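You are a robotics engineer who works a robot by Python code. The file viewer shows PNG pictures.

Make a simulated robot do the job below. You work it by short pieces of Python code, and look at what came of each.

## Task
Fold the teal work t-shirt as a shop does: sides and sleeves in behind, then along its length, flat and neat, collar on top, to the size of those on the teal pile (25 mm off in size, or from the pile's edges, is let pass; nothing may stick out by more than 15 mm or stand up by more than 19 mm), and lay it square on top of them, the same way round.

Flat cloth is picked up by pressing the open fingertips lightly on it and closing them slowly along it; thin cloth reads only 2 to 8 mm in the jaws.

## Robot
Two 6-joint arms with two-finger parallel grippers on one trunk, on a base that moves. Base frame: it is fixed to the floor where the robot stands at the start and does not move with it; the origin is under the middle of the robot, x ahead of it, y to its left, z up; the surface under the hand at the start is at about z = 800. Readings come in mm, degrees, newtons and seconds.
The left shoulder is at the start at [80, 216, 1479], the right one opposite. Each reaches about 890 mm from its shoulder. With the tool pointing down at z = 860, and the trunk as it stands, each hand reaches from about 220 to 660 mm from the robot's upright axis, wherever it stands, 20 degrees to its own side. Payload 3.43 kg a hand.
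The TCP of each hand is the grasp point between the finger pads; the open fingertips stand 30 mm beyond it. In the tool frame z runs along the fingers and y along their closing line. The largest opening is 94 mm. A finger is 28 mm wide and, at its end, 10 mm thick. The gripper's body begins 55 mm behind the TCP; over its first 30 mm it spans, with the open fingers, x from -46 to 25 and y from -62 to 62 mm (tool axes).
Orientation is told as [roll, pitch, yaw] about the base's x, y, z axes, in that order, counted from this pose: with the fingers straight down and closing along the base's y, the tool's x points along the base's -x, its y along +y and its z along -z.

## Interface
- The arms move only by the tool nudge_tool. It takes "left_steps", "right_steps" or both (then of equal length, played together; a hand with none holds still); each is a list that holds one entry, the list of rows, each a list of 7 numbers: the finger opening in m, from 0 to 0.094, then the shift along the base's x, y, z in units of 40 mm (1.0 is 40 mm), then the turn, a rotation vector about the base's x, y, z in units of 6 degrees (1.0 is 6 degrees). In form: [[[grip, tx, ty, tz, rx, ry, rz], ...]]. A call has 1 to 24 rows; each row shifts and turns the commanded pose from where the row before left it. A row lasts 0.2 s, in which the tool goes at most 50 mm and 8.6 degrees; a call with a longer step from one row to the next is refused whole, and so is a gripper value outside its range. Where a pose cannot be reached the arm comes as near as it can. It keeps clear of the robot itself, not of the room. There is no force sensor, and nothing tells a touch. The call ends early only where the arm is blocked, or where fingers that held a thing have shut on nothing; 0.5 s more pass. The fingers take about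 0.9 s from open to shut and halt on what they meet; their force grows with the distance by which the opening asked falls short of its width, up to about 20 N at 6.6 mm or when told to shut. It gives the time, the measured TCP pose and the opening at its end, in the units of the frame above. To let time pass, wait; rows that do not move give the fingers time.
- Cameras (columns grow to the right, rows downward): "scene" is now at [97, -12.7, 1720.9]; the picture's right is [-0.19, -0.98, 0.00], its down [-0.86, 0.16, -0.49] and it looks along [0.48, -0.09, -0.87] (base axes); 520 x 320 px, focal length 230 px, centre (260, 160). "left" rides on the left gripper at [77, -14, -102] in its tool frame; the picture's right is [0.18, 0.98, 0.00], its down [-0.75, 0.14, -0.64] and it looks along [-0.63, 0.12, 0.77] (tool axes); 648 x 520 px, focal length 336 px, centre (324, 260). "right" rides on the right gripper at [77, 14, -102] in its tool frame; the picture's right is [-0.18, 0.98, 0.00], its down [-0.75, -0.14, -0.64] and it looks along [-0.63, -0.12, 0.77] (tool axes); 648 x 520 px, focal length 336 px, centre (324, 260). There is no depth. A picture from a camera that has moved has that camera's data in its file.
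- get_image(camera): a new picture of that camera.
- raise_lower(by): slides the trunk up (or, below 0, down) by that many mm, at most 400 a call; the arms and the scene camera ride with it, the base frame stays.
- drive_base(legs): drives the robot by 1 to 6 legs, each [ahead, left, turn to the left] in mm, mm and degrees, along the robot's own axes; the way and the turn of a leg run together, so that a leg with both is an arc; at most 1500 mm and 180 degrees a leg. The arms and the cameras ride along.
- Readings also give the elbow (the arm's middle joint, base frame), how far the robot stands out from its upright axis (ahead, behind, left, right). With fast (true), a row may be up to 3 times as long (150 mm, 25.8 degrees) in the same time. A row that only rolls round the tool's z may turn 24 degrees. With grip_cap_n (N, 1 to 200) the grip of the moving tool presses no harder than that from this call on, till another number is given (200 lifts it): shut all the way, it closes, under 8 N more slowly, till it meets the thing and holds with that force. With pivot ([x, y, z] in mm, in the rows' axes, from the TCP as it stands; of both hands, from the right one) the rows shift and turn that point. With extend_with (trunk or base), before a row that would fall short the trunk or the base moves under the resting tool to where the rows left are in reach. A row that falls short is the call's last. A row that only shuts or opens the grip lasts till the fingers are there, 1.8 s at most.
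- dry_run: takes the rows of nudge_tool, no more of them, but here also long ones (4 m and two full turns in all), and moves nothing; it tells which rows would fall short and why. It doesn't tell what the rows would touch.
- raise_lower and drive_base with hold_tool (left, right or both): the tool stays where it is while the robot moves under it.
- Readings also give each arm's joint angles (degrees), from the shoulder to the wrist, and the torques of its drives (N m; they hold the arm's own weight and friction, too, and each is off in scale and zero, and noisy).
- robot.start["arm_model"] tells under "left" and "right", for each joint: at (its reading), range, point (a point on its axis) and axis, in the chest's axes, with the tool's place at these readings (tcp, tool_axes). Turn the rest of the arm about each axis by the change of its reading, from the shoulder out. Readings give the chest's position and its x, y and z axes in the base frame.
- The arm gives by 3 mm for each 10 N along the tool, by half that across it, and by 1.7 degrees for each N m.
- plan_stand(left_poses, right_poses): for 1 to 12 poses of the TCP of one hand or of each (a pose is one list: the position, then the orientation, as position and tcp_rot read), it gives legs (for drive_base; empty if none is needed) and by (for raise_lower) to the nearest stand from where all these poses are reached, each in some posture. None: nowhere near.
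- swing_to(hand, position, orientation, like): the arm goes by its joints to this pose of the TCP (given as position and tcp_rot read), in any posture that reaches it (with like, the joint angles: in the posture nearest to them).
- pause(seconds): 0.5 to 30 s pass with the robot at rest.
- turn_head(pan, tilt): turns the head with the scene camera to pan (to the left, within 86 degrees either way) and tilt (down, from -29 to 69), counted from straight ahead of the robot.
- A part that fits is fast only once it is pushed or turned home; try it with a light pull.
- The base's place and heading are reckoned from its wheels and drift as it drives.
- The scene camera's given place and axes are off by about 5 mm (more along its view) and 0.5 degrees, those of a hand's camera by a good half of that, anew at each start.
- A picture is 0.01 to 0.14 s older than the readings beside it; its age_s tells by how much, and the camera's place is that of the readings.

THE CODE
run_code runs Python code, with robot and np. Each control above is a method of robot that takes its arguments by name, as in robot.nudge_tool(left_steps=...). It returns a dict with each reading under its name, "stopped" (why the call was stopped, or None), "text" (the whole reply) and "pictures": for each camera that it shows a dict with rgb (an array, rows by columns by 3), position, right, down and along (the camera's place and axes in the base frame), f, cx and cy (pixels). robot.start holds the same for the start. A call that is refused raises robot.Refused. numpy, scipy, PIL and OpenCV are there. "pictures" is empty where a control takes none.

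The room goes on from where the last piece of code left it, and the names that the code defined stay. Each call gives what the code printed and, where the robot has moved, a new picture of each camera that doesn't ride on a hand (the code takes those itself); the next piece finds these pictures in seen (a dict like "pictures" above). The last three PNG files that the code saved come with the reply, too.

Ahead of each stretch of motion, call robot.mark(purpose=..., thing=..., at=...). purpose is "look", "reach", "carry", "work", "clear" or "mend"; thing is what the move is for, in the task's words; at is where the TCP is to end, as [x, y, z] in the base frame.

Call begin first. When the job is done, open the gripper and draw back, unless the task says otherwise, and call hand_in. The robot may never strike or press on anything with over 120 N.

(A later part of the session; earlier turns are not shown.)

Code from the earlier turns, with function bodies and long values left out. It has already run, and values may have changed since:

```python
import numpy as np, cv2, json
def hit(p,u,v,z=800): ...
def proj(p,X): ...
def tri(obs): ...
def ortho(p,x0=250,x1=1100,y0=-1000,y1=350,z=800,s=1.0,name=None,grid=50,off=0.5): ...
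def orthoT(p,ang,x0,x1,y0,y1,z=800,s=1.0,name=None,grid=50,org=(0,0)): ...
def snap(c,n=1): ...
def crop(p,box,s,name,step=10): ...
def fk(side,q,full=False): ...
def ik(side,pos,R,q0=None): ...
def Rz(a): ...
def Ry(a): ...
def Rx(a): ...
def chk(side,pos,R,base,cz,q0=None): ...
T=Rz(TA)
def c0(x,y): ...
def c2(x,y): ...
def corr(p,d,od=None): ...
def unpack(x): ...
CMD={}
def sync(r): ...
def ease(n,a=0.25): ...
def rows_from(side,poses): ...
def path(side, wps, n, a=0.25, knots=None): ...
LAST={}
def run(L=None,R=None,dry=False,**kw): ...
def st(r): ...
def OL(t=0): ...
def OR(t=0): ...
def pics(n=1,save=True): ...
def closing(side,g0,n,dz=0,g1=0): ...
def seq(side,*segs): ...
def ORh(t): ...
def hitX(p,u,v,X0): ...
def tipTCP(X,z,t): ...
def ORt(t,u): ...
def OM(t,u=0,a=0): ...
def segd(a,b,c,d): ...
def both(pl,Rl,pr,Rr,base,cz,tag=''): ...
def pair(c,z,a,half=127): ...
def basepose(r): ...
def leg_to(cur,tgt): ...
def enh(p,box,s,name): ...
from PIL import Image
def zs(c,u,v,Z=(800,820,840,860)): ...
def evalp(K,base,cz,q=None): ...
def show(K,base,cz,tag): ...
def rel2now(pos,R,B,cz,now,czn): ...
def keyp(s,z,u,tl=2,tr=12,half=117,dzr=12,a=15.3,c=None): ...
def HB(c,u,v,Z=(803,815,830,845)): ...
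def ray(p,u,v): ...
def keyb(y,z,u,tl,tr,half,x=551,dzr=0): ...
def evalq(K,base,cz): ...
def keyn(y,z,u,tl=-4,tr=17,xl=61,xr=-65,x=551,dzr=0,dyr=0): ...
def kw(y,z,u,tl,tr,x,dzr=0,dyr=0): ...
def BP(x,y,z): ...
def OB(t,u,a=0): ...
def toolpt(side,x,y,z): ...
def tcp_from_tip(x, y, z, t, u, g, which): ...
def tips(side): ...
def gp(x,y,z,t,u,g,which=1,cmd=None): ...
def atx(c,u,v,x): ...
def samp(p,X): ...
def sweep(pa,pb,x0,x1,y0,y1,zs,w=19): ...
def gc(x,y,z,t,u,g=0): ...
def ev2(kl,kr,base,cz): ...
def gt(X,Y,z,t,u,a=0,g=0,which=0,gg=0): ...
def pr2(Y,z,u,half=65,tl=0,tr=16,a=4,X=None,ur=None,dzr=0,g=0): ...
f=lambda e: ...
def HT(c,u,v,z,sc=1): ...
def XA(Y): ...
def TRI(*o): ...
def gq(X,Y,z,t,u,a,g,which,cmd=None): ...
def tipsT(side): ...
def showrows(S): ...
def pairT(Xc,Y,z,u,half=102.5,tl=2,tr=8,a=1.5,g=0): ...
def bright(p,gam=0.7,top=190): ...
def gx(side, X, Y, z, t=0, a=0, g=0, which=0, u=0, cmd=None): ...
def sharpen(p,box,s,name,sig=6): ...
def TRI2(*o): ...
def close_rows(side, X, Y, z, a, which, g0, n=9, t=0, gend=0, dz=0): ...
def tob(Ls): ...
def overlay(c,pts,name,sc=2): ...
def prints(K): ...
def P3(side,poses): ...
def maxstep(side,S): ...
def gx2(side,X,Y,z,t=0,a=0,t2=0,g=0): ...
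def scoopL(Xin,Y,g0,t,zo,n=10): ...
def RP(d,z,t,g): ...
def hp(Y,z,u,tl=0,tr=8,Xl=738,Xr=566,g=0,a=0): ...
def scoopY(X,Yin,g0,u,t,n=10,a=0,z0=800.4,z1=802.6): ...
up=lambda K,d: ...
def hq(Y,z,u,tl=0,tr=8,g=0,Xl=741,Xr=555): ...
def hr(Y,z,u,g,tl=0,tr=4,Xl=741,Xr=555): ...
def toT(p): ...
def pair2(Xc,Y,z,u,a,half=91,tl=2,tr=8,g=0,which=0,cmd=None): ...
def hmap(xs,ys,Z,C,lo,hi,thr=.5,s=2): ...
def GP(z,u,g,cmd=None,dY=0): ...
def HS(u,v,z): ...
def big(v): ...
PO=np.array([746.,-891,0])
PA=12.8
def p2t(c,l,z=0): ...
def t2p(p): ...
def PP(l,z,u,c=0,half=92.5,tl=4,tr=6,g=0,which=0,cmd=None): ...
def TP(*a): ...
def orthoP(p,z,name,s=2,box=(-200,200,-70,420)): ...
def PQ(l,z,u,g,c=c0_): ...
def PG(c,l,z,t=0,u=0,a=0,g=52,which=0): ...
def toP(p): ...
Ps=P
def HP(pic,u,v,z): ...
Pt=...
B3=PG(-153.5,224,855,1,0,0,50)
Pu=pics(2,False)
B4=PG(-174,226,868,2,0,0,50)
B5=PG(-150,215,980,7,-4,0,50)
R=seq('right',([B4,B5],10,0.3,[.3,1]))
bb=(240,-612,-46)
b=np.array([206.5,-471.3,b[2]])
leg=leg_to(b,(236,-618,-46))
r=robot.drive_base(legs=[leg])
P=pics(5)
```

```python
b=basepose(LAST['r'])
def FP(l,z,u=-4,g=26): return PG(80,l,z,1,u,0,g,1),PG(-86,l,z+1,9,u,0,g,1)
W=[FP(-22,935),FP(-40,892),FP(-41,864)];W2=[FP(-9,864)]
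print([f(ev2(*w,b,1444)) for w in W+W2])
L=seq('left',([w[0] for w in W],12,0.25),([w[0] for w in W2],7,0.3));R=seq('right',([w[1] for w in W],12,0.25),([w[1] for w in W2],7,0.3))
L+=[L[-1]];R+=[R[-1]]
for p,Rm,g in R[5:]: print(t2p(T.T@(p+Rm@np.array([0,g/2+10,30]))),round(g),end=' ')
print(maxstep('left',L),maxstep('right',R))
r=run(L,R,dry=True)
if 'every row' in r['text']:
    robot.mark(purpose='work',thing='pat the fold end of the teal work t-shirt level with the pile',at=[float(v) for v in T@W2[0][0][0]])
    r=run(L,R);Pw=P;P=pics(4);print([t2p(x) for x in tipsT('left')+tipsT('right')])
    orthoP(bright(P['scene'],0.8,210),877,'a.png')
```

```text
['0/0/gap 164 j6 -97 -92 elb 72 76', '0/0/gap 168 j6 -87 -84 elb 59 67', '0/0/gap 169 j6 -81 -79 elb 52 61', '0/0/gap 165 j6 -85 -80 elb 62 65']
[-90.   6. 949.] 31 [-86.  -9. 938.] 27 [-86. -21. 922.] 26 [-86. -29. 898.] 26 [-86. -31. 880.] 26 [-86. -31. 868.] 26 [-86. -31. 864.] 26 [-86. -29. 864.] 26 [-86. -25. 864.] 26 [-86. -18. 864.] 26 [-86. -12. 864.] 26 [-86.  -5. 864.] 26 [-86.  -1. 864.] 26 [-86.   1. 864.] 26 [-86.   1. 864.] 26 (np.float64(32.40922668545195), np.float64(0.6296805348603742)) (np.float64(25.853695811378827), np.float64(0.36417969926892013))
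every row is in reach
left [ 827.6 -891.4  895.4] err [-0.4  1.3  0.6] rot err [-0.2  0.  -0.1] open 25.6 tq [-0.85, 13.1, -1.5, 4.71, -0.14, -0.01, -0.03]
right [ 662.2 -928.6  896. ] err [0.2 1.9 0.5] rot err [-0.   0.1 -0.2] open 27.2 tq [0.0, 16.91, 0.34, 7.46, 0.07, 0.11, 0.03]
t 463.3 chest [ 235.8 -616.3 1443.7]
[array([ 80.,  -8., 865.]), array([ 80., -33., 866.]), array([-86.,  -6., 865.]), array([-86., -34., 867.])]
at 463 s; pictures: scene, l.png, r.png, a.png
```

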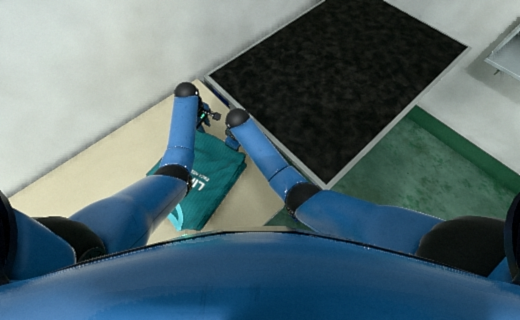

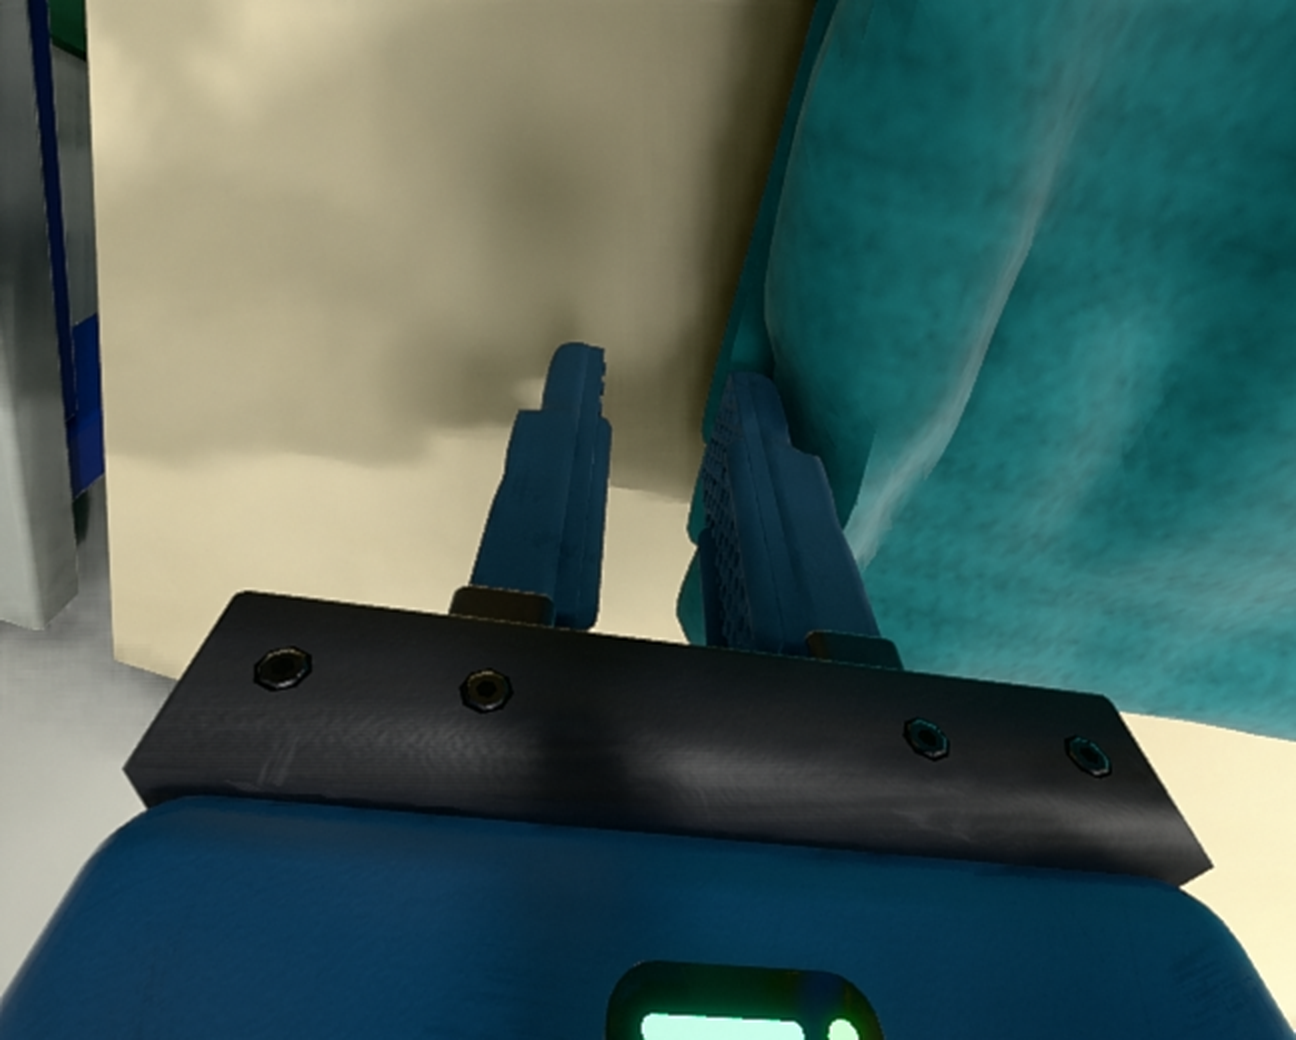

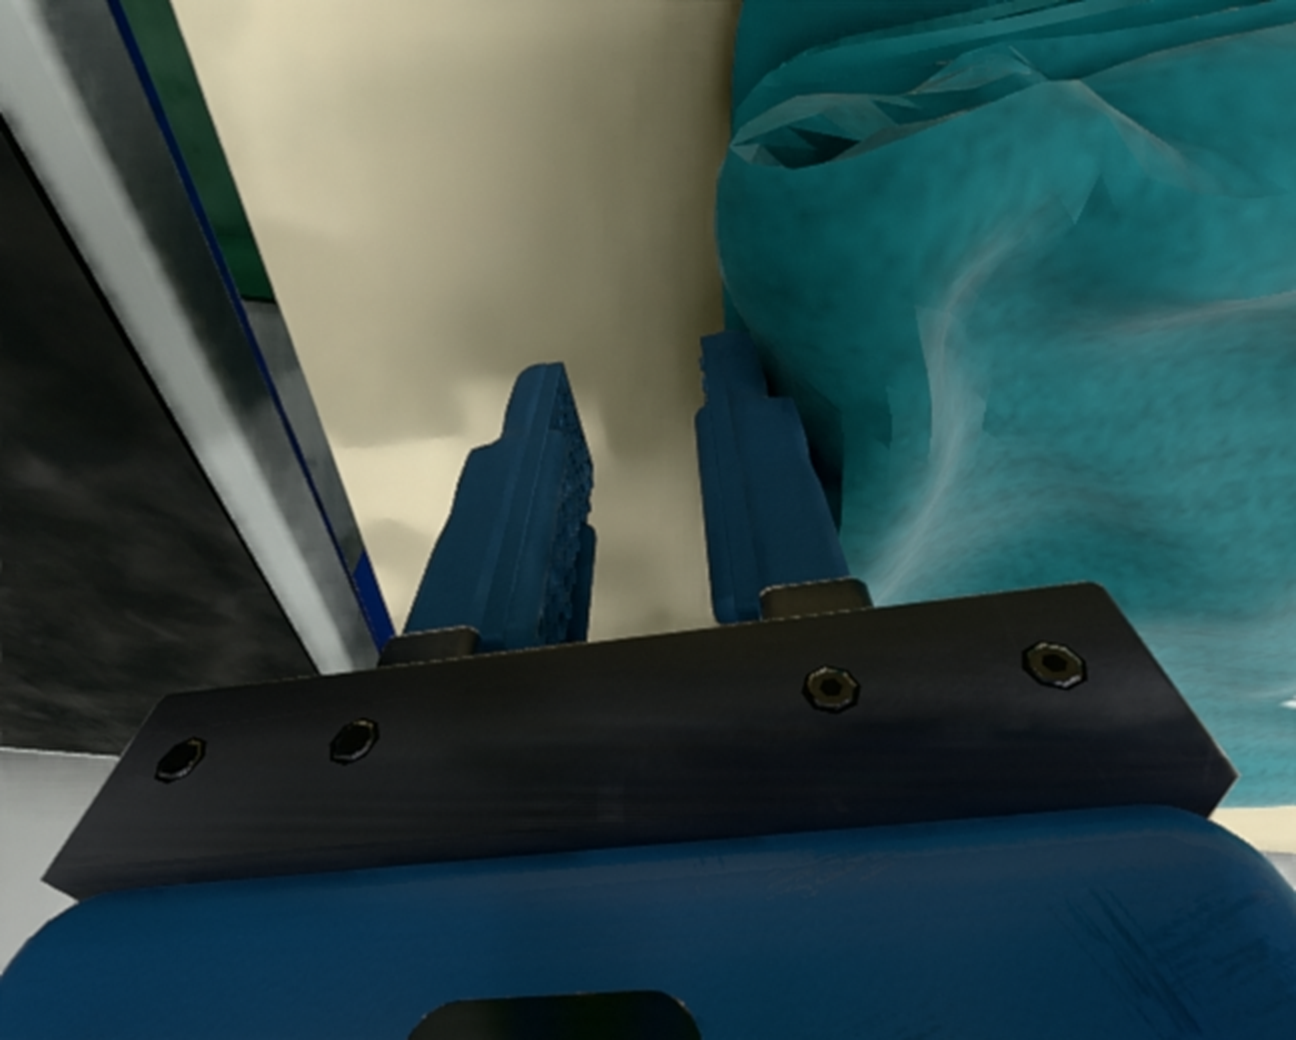

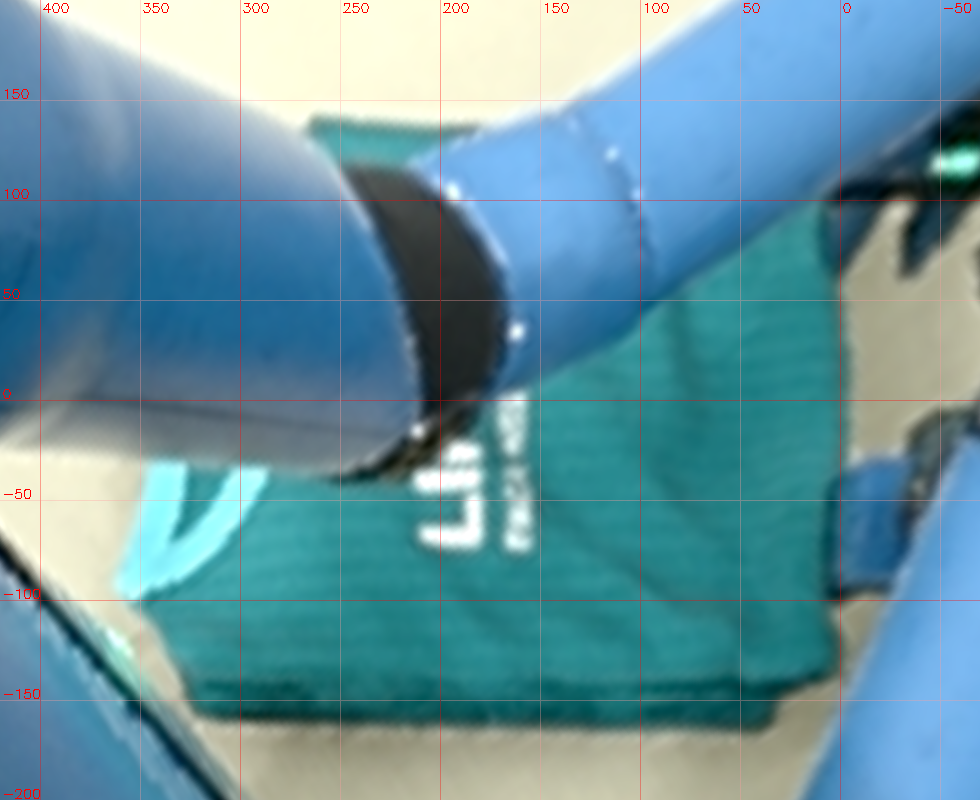

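```python
W1=FP(-30,868);W2=FP(-32,905);W3=(PG(40,40,985,2,-6,0,90),PG(-140,30,985,8,-4,0,90))
print(f(ev2(*W3,b,1444)))
L=seq('left',([W1[0],W2[0],W3[0]],14,0.25,[.22,.45,1]));R=seq('right',([W1[1],W2[1],W3[1]],14,0.25,[.22,.45,1]))
for p,Rm,g in R: print(t2p(T.T@(p+Rm@np.array([0,g/2+10,30]))),round(g),end=' ')
r=run(L,R,dry=True)
if 'every row' in r['text']:
    robot.mark(purpose='clear',thing='folded teal work t-shirt on the teal pile',at=[float(v) for v in T@W3[0][0]])
    r=run(L,R);Px=P;P=pics(8)
    orthoP(bright(P['scene'],0.8,210),877,'a.png')
```

```text
0/0/gap 175 j6 -111 -107 elb 101 100
[-86.  -1. 864.] 26 [-86.  -6. 865.] 26 [-86. -14. 866.] 26 [-86. -20. 868.] 26 [-86. -21. 879.] 26 [-86. -22. 897.] 26 [-87. -18. 913.] 32 [-91.  -7. 926.] 43 [-98.   8. 940.] 54 [-108.   28.  953.] 65 [-121.   51.  966.] 76 [-131.   69.  974.] 84 [-138.   81.  979.] 88 [-140.   85.  981.] 90 every row is in reach
left [ 774.7 -839.  1015.3] err [0.3 1.3 0.5] rot err [ 0.2 -0.  -0.1] open 88.8 tq [-0.64, 11.63, -0.55, 4.38, -0.13, 0.13, -0.05]
right [ 597.8 -889.9 1015. ] err [-0.5  1.8  0.4] rot err [-0.2 -0.   0.1] open 88.3 tq [0.99, 13.53, 0.52, 7.89, 0.11, 0.12, -0.03]
t 466.7 chest [ 235.9 -616.1 1443.7]
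at 467 s; pictures: scene, l.png, r.png, a.png
```

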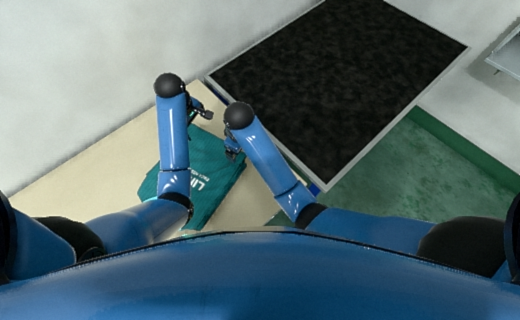

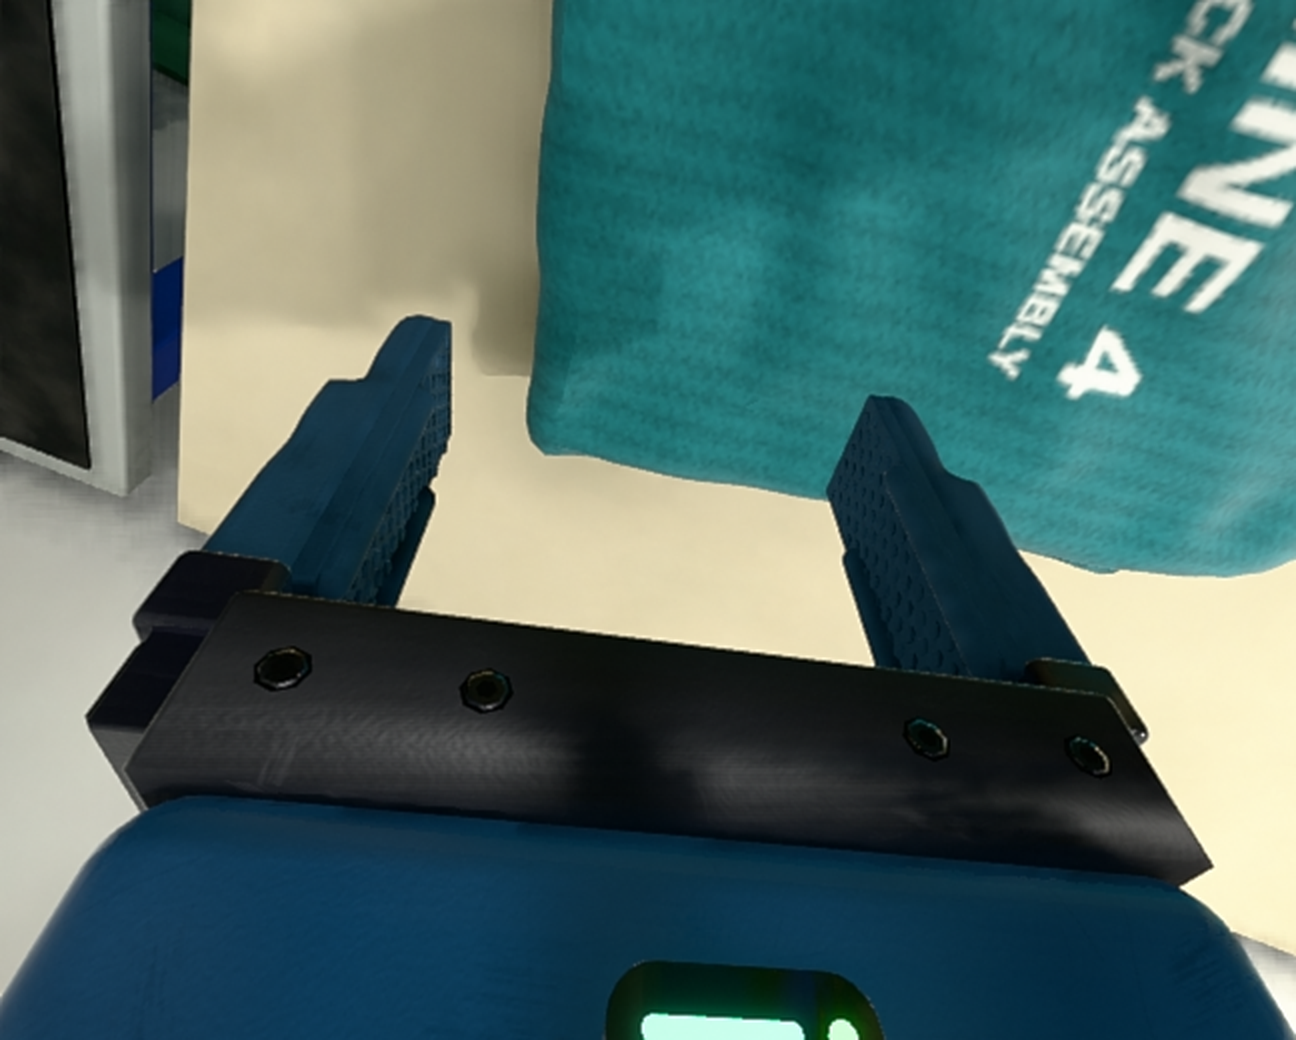

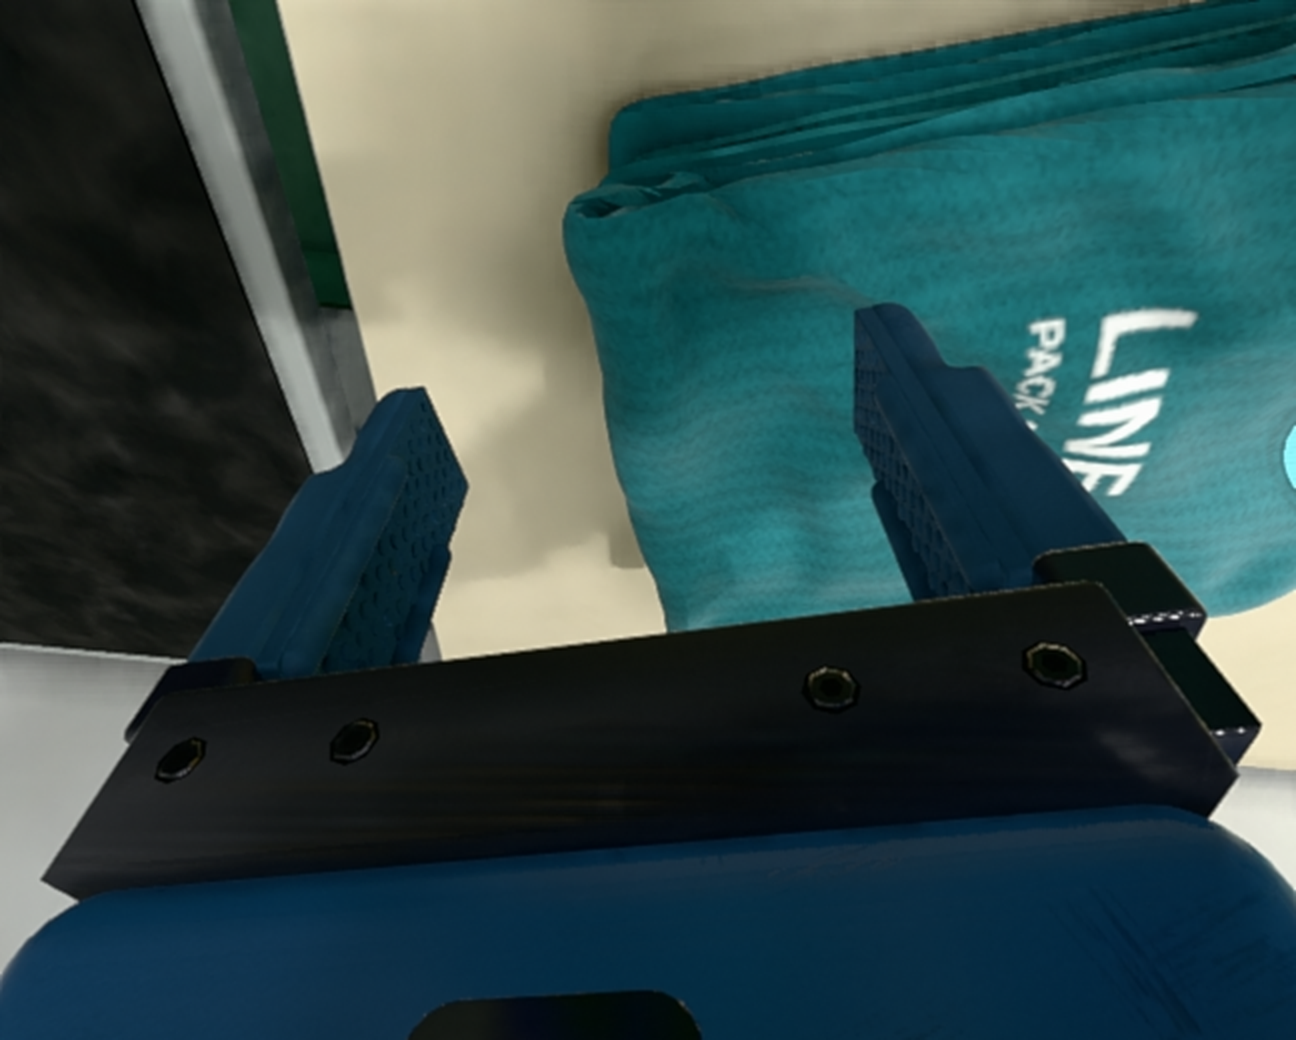

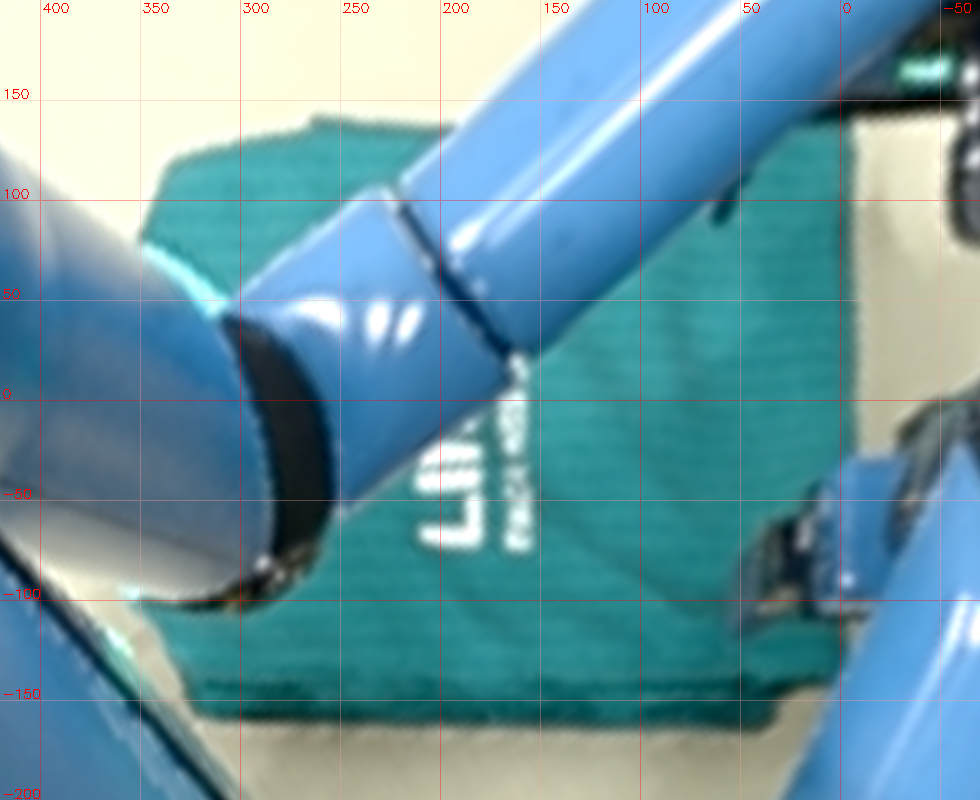

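```python
print('fold',[HP(P['left'],u/2,v/2,878) for u,v in((553,5),(540,170),(538,300),(528,410))],[HP(P['right'],u/2,v/2,878) for u,v in((564,230),(595,330),(618,480),(666,628))])
b=np.array([235.9,-616.1,-46.1]);leg=leg_to(b,(b[0]-24,b[1]+105,b[2]))
robot.mark(purpose='clear',thing='folded teal work t-shirt on the teal pile',at=[float(v) for v in CMD['left'][0]+T@np.array([-24,105,0.])])
r=robot.drive_base(legs=[leg]);LAST['r']=r;sync(r);st(r)
Py=P;P=pics(8)
xs,ys,Z,C=sweep(toP(P['left']),toP(Py['left']),-170,160,-30,390,np.arange(845,920,1.),w=19)
xs,ys,Z2,C2=sweep(toP(P['right']),toP(Py['right']),-170,160,-30,390,np.arange(845,920,1.),w=19)
Image.fromarray(np.hstack([hmap(xs,ys,Z,C,855,910,.5),hmap(xs,ys,Z2,C2,855,910,.5)])).save('h.png')
```

```text
fold [array([-15., -10., 878.]), array([ 29., -11., 878.]), array([ 73.,  -8., 878.]), array([122.,  -8., 878.])] [array([-134.,   -4.,  878.]), array([-94.,  -3., 878.]), array([-13., -12., 878.]), array([118., -10., 878.])]
left [ 751.4 -736.  1014.1] err [0. 0. 0.] rot err [0. 0. 0.] open 88.8 tq [-0.88, 10.76, -0.94, 4.25, -0.12, -0.02, 0.08]
right [ 574.7 -787.2 1013.5] err [0. 0. 0.] rot err [0. 0. 0.] open 88.3 tq [0.38, 14.12, 0.51, 7.32, 0.15, 0.09, -0.02]
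t 468.1 chest [ 212.9 -514.7 1443.6]
at 468 s; pictures: scene, l.png, r.png, h.png
```

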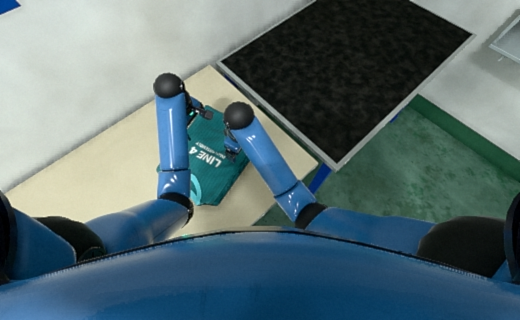

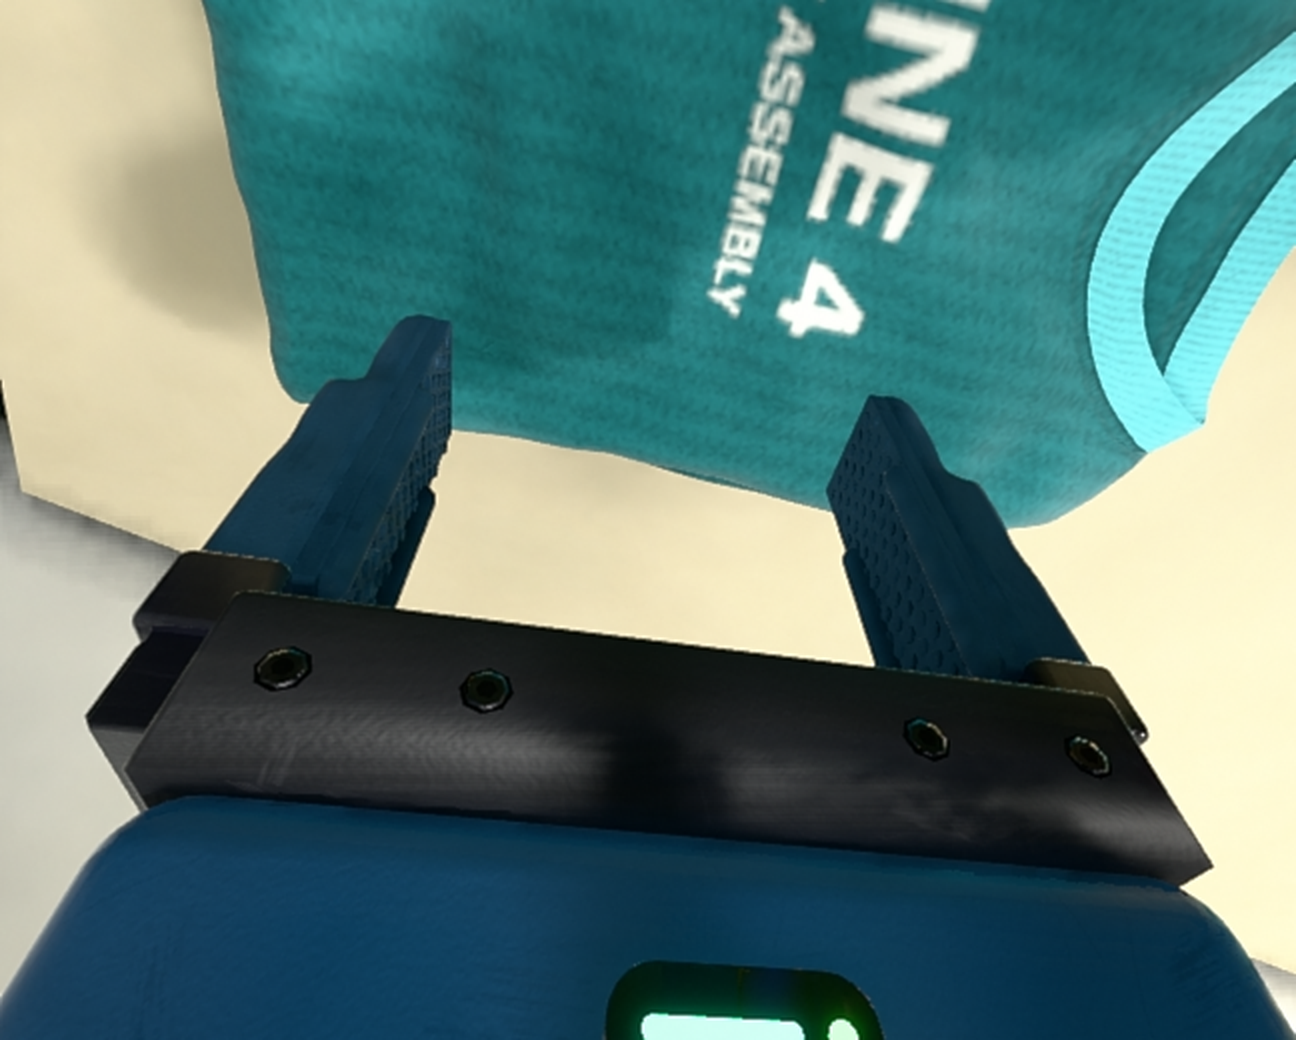

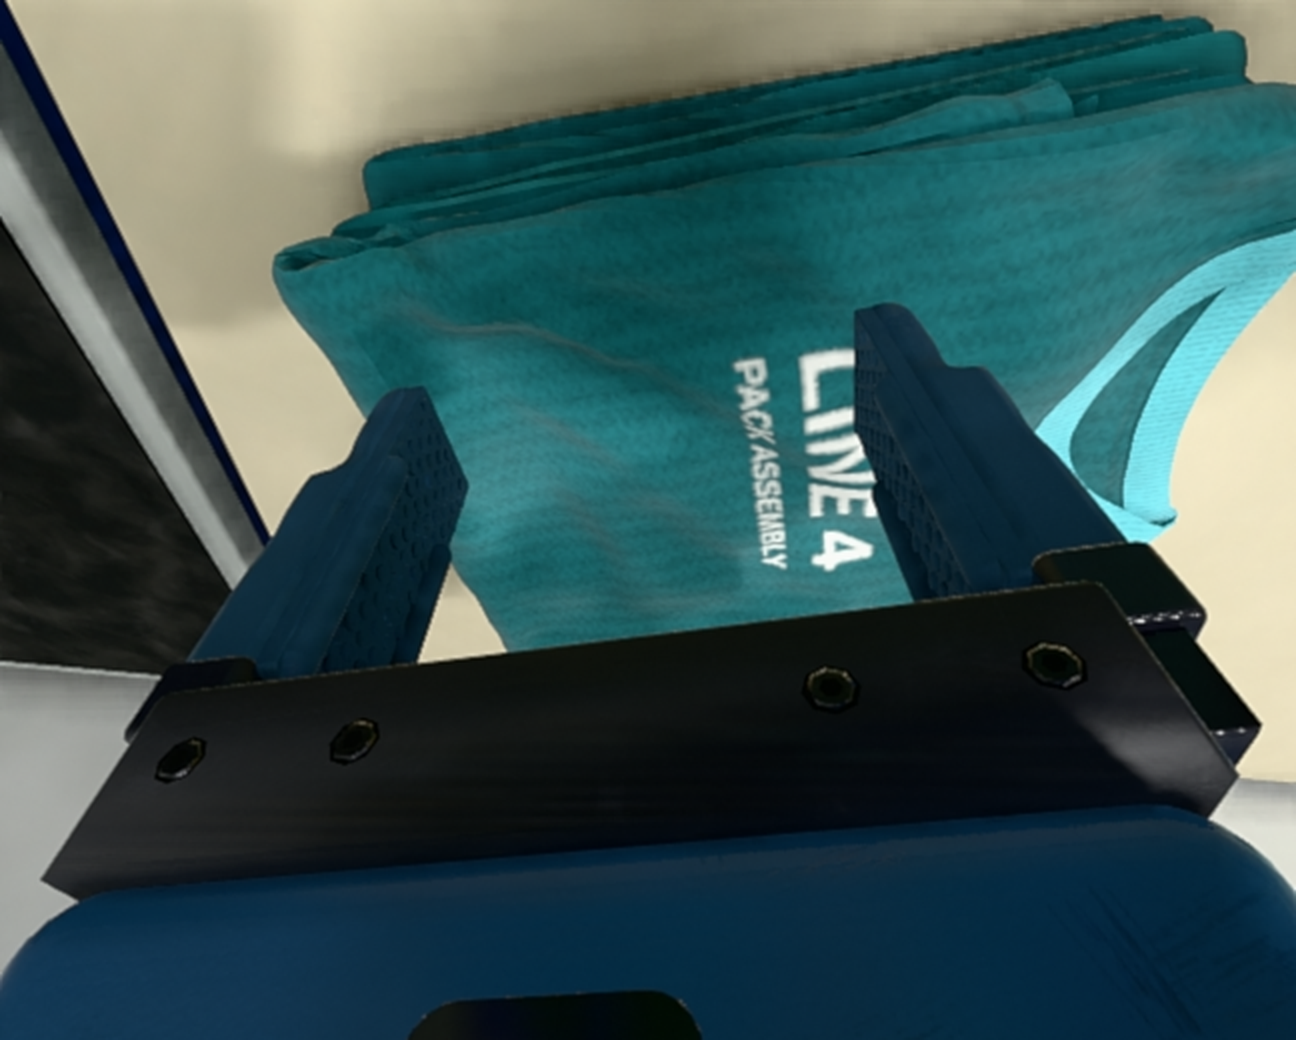

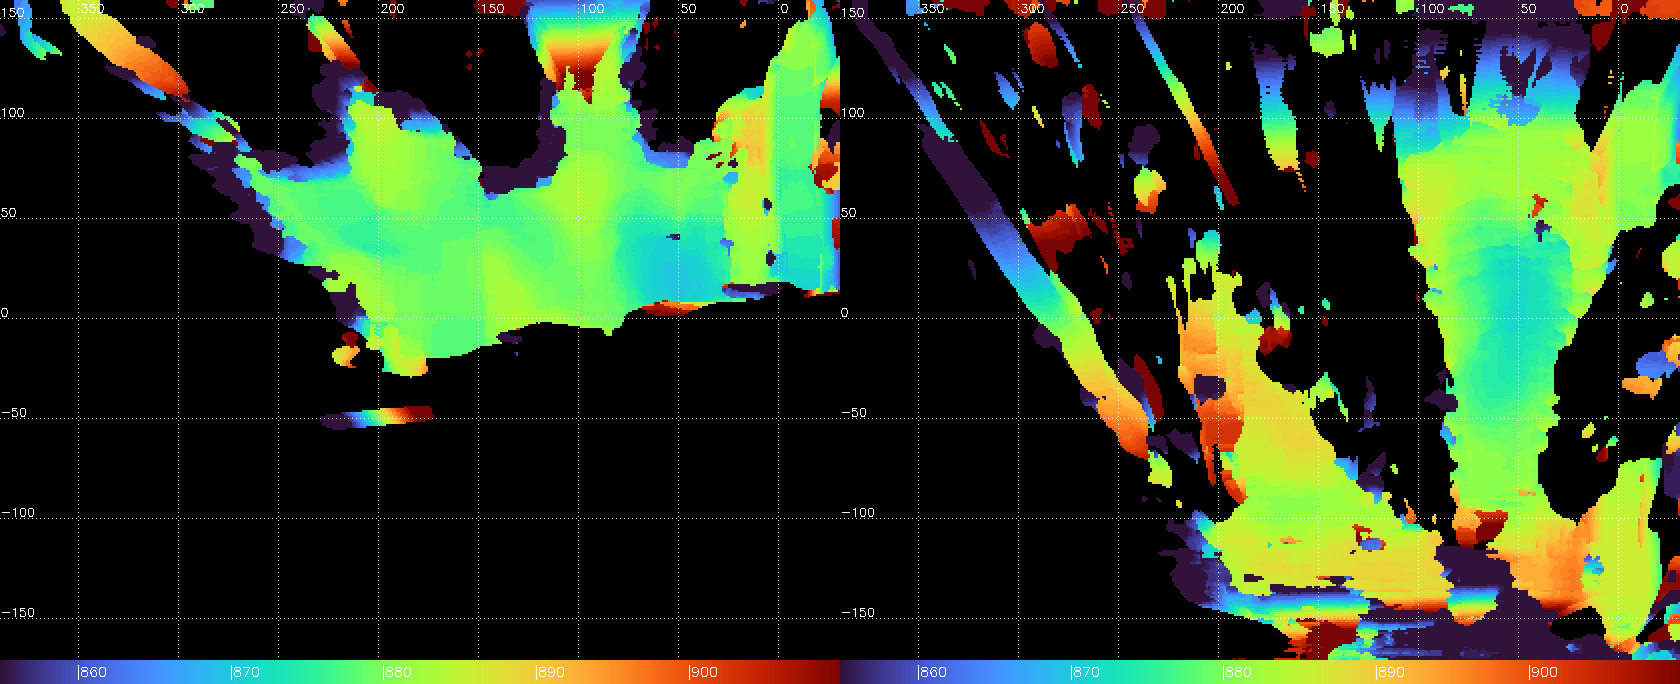

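```python
xs,ys,Z3,C3=sweep(toP(P['right']),toP(Py['right']),-150,-70,-20,110,np.arange(870,905,.5),w=13)
Zm=np.where(C3>.55,Z3,np.nan)
np.set_printoptions(linewidth=200)
print('   l',ys[5::10].astype(int))
for i in range(10,80,6): print(int(xs[i]),np.round(Zm[i,5::10]))
a=bright(P['right'],0.6,130)['rgb'][95:175,125:245];b_=bright(Py['right'],0.6,130)['rgb'][70:150,270:390]
Image.fromarray(np.vstack([np.array(Image.fromarray(x).resize((1200,800),Image.BICUBIC)) for x in (a,b_)])).save('a.png')
print('far tip',TP((P['left'],1205/2,422/2),(P['right'],1176/2,516/2)))
print('hem near',HP(P['right'],1052/2,79/2,862),'top',HP(P['right'],1072/2,118/2,877),'pile',HP(P['right'],1160/2,15/2,804))
```

```text
l [-15  -5   5  15  25  35  45  55  65  75  85  95 105]
-140 [ nan 886. 886. 891. 896. 895. 889. 875. 877. 874. 886. 886. 885.]
-134 [880. 886. 887. 886. 897. 894. 893. 888. 870. 870. 887. 888. 887.]
-128 [881. 886. 887. 875. 896. 893. 893. 895. 870. 894. 891. 888. 888.]
-122 [881. 886. 888. 884. 896. 892. 892. 896. 898. 880. 890. 888. 888.]
-116 [880. 886. 885. 887. 894. 890. 891. 894. 896. 876. 884. 888. 888.]
-110 [879. 886. 886. 894. 892. 888. 887. 886.  nan 904.  nan 889. 886.]
-104 [ nan 886. 886. 896.  nan 888. 886. 884. 904. 904.  nan 888. 877.]
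-98 [ nan 885. 886.  nan  nan 887. 881. 876. 884. 892.  nan  nan 899.]
-92 [ nan 884. 886.  nan  nan 881. 870. 880. 881. 882.  nan 894.  nan]
-86 [900. 884. 886. 882.  nan 895. 894. 881. 880. 880. 892.  nan  nan]
-80 [897. 882.  nan  nan  nan 871. 881. 881. 881. 880. 888.  nan  nan]
-74 [904. 882.  nan  nan  nan  nan 882. 880. 882. 881. 883.  nan  nan]
far tip (array([ 69., 367., 861.]), np.float64(0.9))
hem near [-147.  257.  862.] top [-141.  259.  877.] pile [-141.  313.  804.]
at 468 s; pictures: a.png
```

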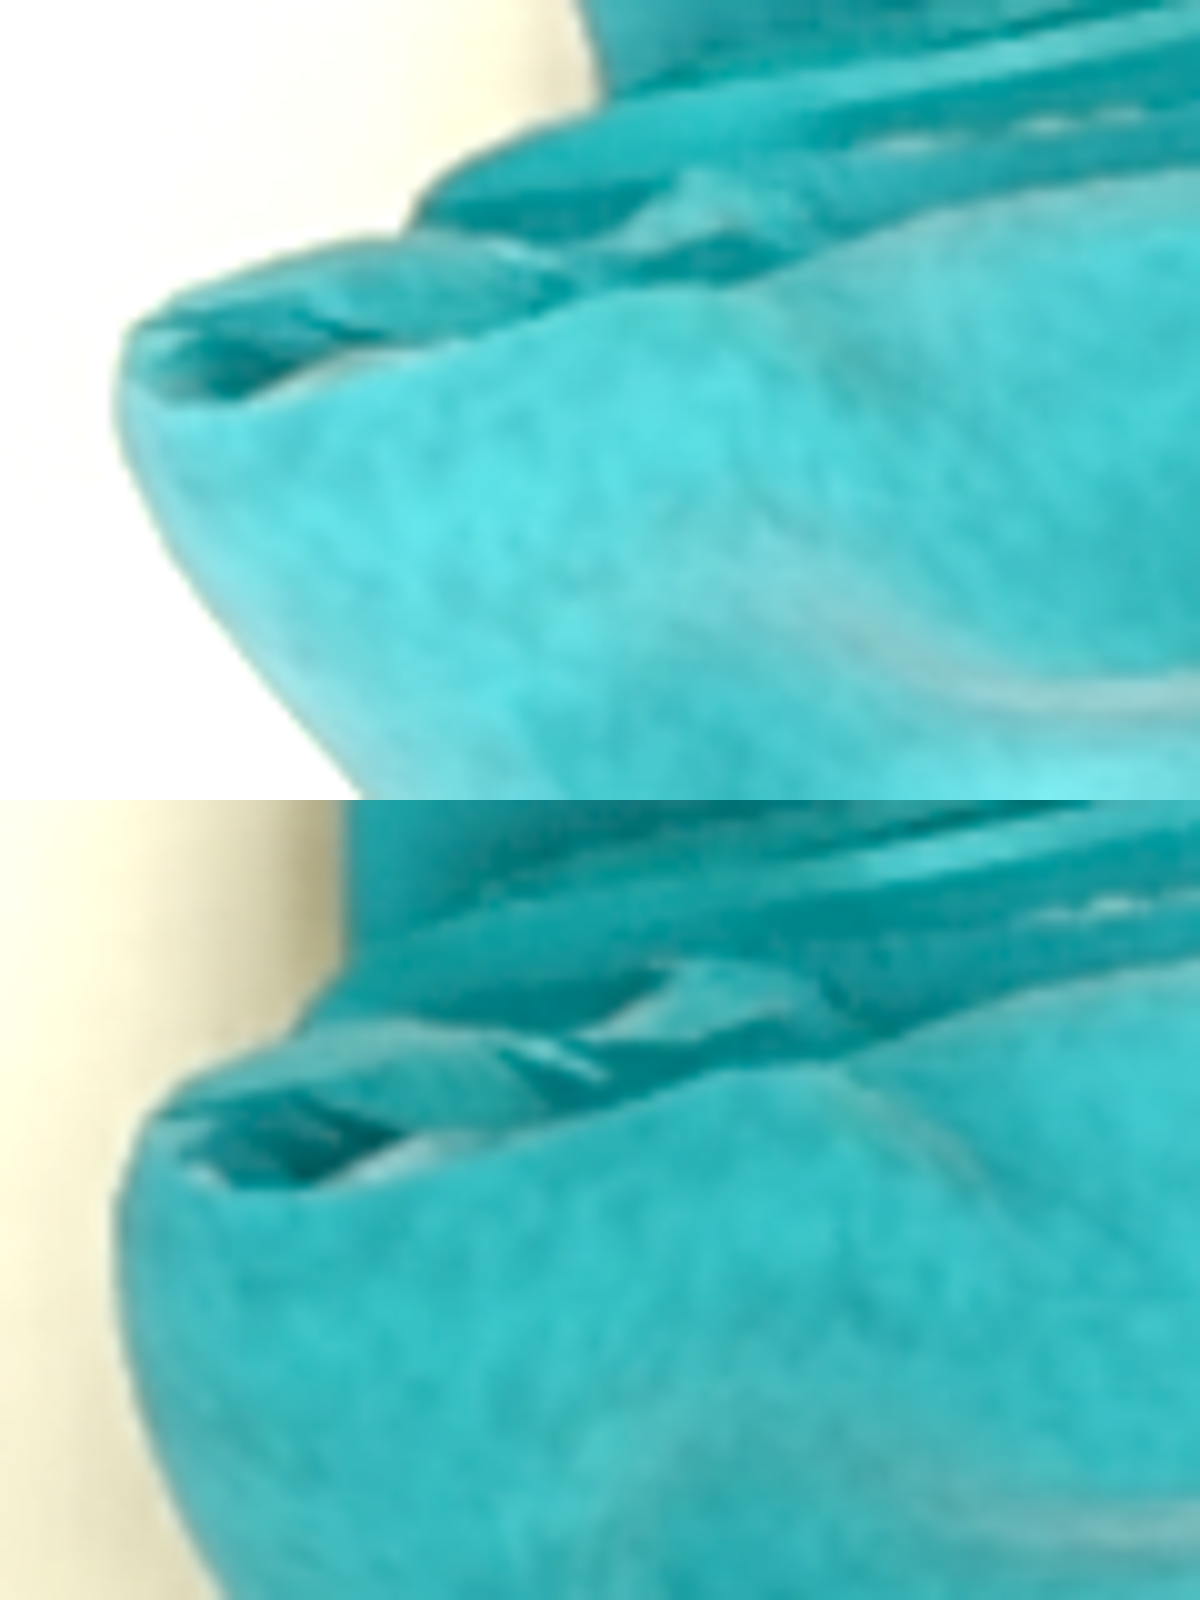

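```python
def A_(u,v): return (P['right'],125+u/10,95+v/10)
def B_(u,v): return (Py['right'],270+u/10,70+(v-800)/10)
for nm,a,b_ in (('lip',(245,402),(315,1186)),('lip0',(170,404),(228,1188)),('notch',(730,290),(835,1068)),('fold tip',(135,328),(160,1113)),('tuck',(682,172),(675,962)),('inner',(385,340),(400,1133))):
    p,e=TRI2(A_(*a),B_(*b_));print(nm,np.round(Rz(-PA)@(p-PO),1),e)
xs,ys,Z4,C4=sweep(toP(P['left']),toP(Py['left']),60,150,-20,110,np.arange(868,905,.5),w=13)
Zm=np.where(C4>.55,Z4,np.nan);print('   l',ys[5::10].astype(int))
for i in range(10,85,8): print(int(xs[i]),np.round(Zm[i,5::10]))
# median of top from all stereo pairs
acc=[]
for pa,pb in ((P['left'],Py['left']),(P['right'],Py['right']),(Pt['left'],Ps['left']),(Pt['right'],Ps['right']),(P['left'],P['right'])):
    xs,ys,Zq,Cq=sweep(toP(pa),toP(pb),-135,130,0,335,np.arange(855,903,1.),w=19);acc.append(np.where((Cq>.6)&(Zq>858)&(Zq<900),Zq,np.nan))
import warnings;warnings.simplefilter('ignore')
Zall=np.nanmedian(acc,0);print('cover',np.isfinite(Zall).mean(),'pct',np.nanpercentile(Zall,[10,25,50,75,90]))
Image.fromarray(hmap(xs,ys,np.nan_to_num(Zall),np.isfinite(Zall)*1.,855,905,.5,3)).save('h.png')
```

```text
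lip [-141.7   12.7  892. ] 0.1
lip0 [-141.8    7.6  892. ] 0.2
notch [-140.5   45.2  885. ] 0.1
fold tip [-144.1    2.   884. ] 0.1
tuck [-140.7   35.   863. ] 0.1
inner [-138.6   17.1  880. ] 0.0
   l [-15  -5   5  15  25  35  45  55  65  75  85  95 105]
70 [874. 876. 879. 885. 868. 876. 880. 880. 878. 879. 882. 884. 883.]
78 [904. 877. 888. 884. 902. 878. 879. 877. 878. 879. 881. 882. 882.]
86 [882. 878. 890. 884. 880. 880.  nan  nan 868. 879. 880. 880. 880.]
94 [882. 878. 889. 888. 884.  nan  nan  nan  nan 878. 880. 879. 878.]
102 [878. 878. 889. 890. 881.  nan  nan  nan  nan 877. 882. 880. 881.]
110 [878. 878. 888. 884. 883. 898.  nan  nan  nan 874. 882. 904. 882.]
118 [882. 879. 884.  nan 897.  nan  nan  nan 898.  nan 884. 904. 902.]
126 [882. 881. 874.  nan  nan  nan  nan  nan  nan 872. 884. 902. 901.]
134 [881. 882. 898.  nan  nan  nan  nan  nan  nan 892. 892. 890. 890.]
142 [878. 882.  nan  nan  nan  nan 902.  nan  nan 882. 880. 880. 868.]
cover 0.8169304421289778 pct [871.5 878.  881.5 885.  889. ]
at 468 s; pictures: h.png
```

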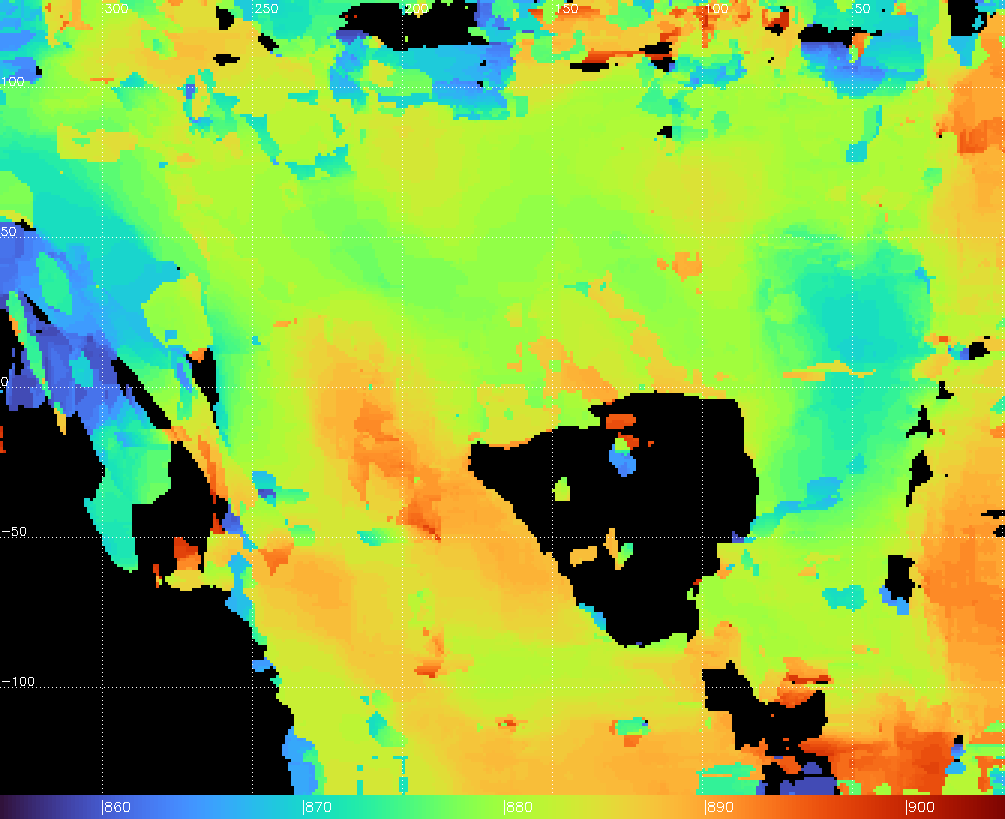

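```python
b=np.array([212.9,-514.7,-46.1]);curL=(T.T@CMD['left'][0],T.T@CMD['left'][1],0)
B1=PG(-126,36,915,2,-3,0,0);B2=PG(-126,25,875,1,-2,0,0);B3=PG(-126,10,871,1,-2,0,0);B4=PG(-127,8,905,2,-3,0,0);B5=PG(-140,45,985,8,-4,0,88)
print([f(ev2(curL,k,b,1444)) for k in (B1,B2,B3,B5)])
R=seq('right',([B1,B2],12,0.25),([B3],6,0.3));R+=[R[-1]]*2
for p,Rm,g in R[4:]: print(t2p(T.T@(p+Rm@np.array([0,0,30]))),round(g),end=' ')
r=run(None,R,dry=True)
if 'every row' in r['text']:
    robot.mark(purpose='work',thing='smooth the raised fold corner of the teal work t-shirt',at=[float(v) for v in T@B3[0]])
    r=run(None,R);Pz=P;P=pics(3);print([t2p(x) for x in tipsT('right')])
```

```text
['0/0/gap 205 j6 -111 -95 elb 101 72', '0/0/gap 214 j6 -111 -88 elb 101 61', '0/0/gap 224 j6 -111 -86 elb 101 57', '0/0/gap 225 j6 -111 -105 elb 101 92']
[-129.   72.  955.] 42 [-128.   58.  944.] 29 [-126.   47.  931.] 16 [-126.   38.  918.] 3 [-126.   31.  903.] 0 [-126.   27.  888.] 0 [-126.   25.  878.] 0 [-126.   25.  875.] 0 [-126.   24.  875.] 0 [-126.   21.  874.] 0 [-126.   17.  873.] 0 [-126.   14.  872.] 0 [-126.   11.  871.] 0 [-126.   10.  871.] 0 [-126.   10.  871.] 0 [-126.   10.  871.] 0 every row is in reach
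left [ 750.  -731.6 1015.7] err [-1.4  4.4  1.6] rot err [-0.2  0.  -0. ] open 88.8 tq [-0.87, 10.77, -1.16, 4.61, -0.13, 0.17, 0.03]
right [ 619.1 -903.7  902.8] err [-1.1  4.6  1.8] rot err [-0.1  0.1  0.3] open 0.0 tq [0.79, 17.03, 0.4, 7.47, -0.14, 0.03, 0.05]
t 472.2 chest [ 211.  -509.  1443.7]
[array([-126.,   14.,  873.]), array([-126.,   14.,  873.])]
at 472 s; pictures: scene, l.png, r.png
```

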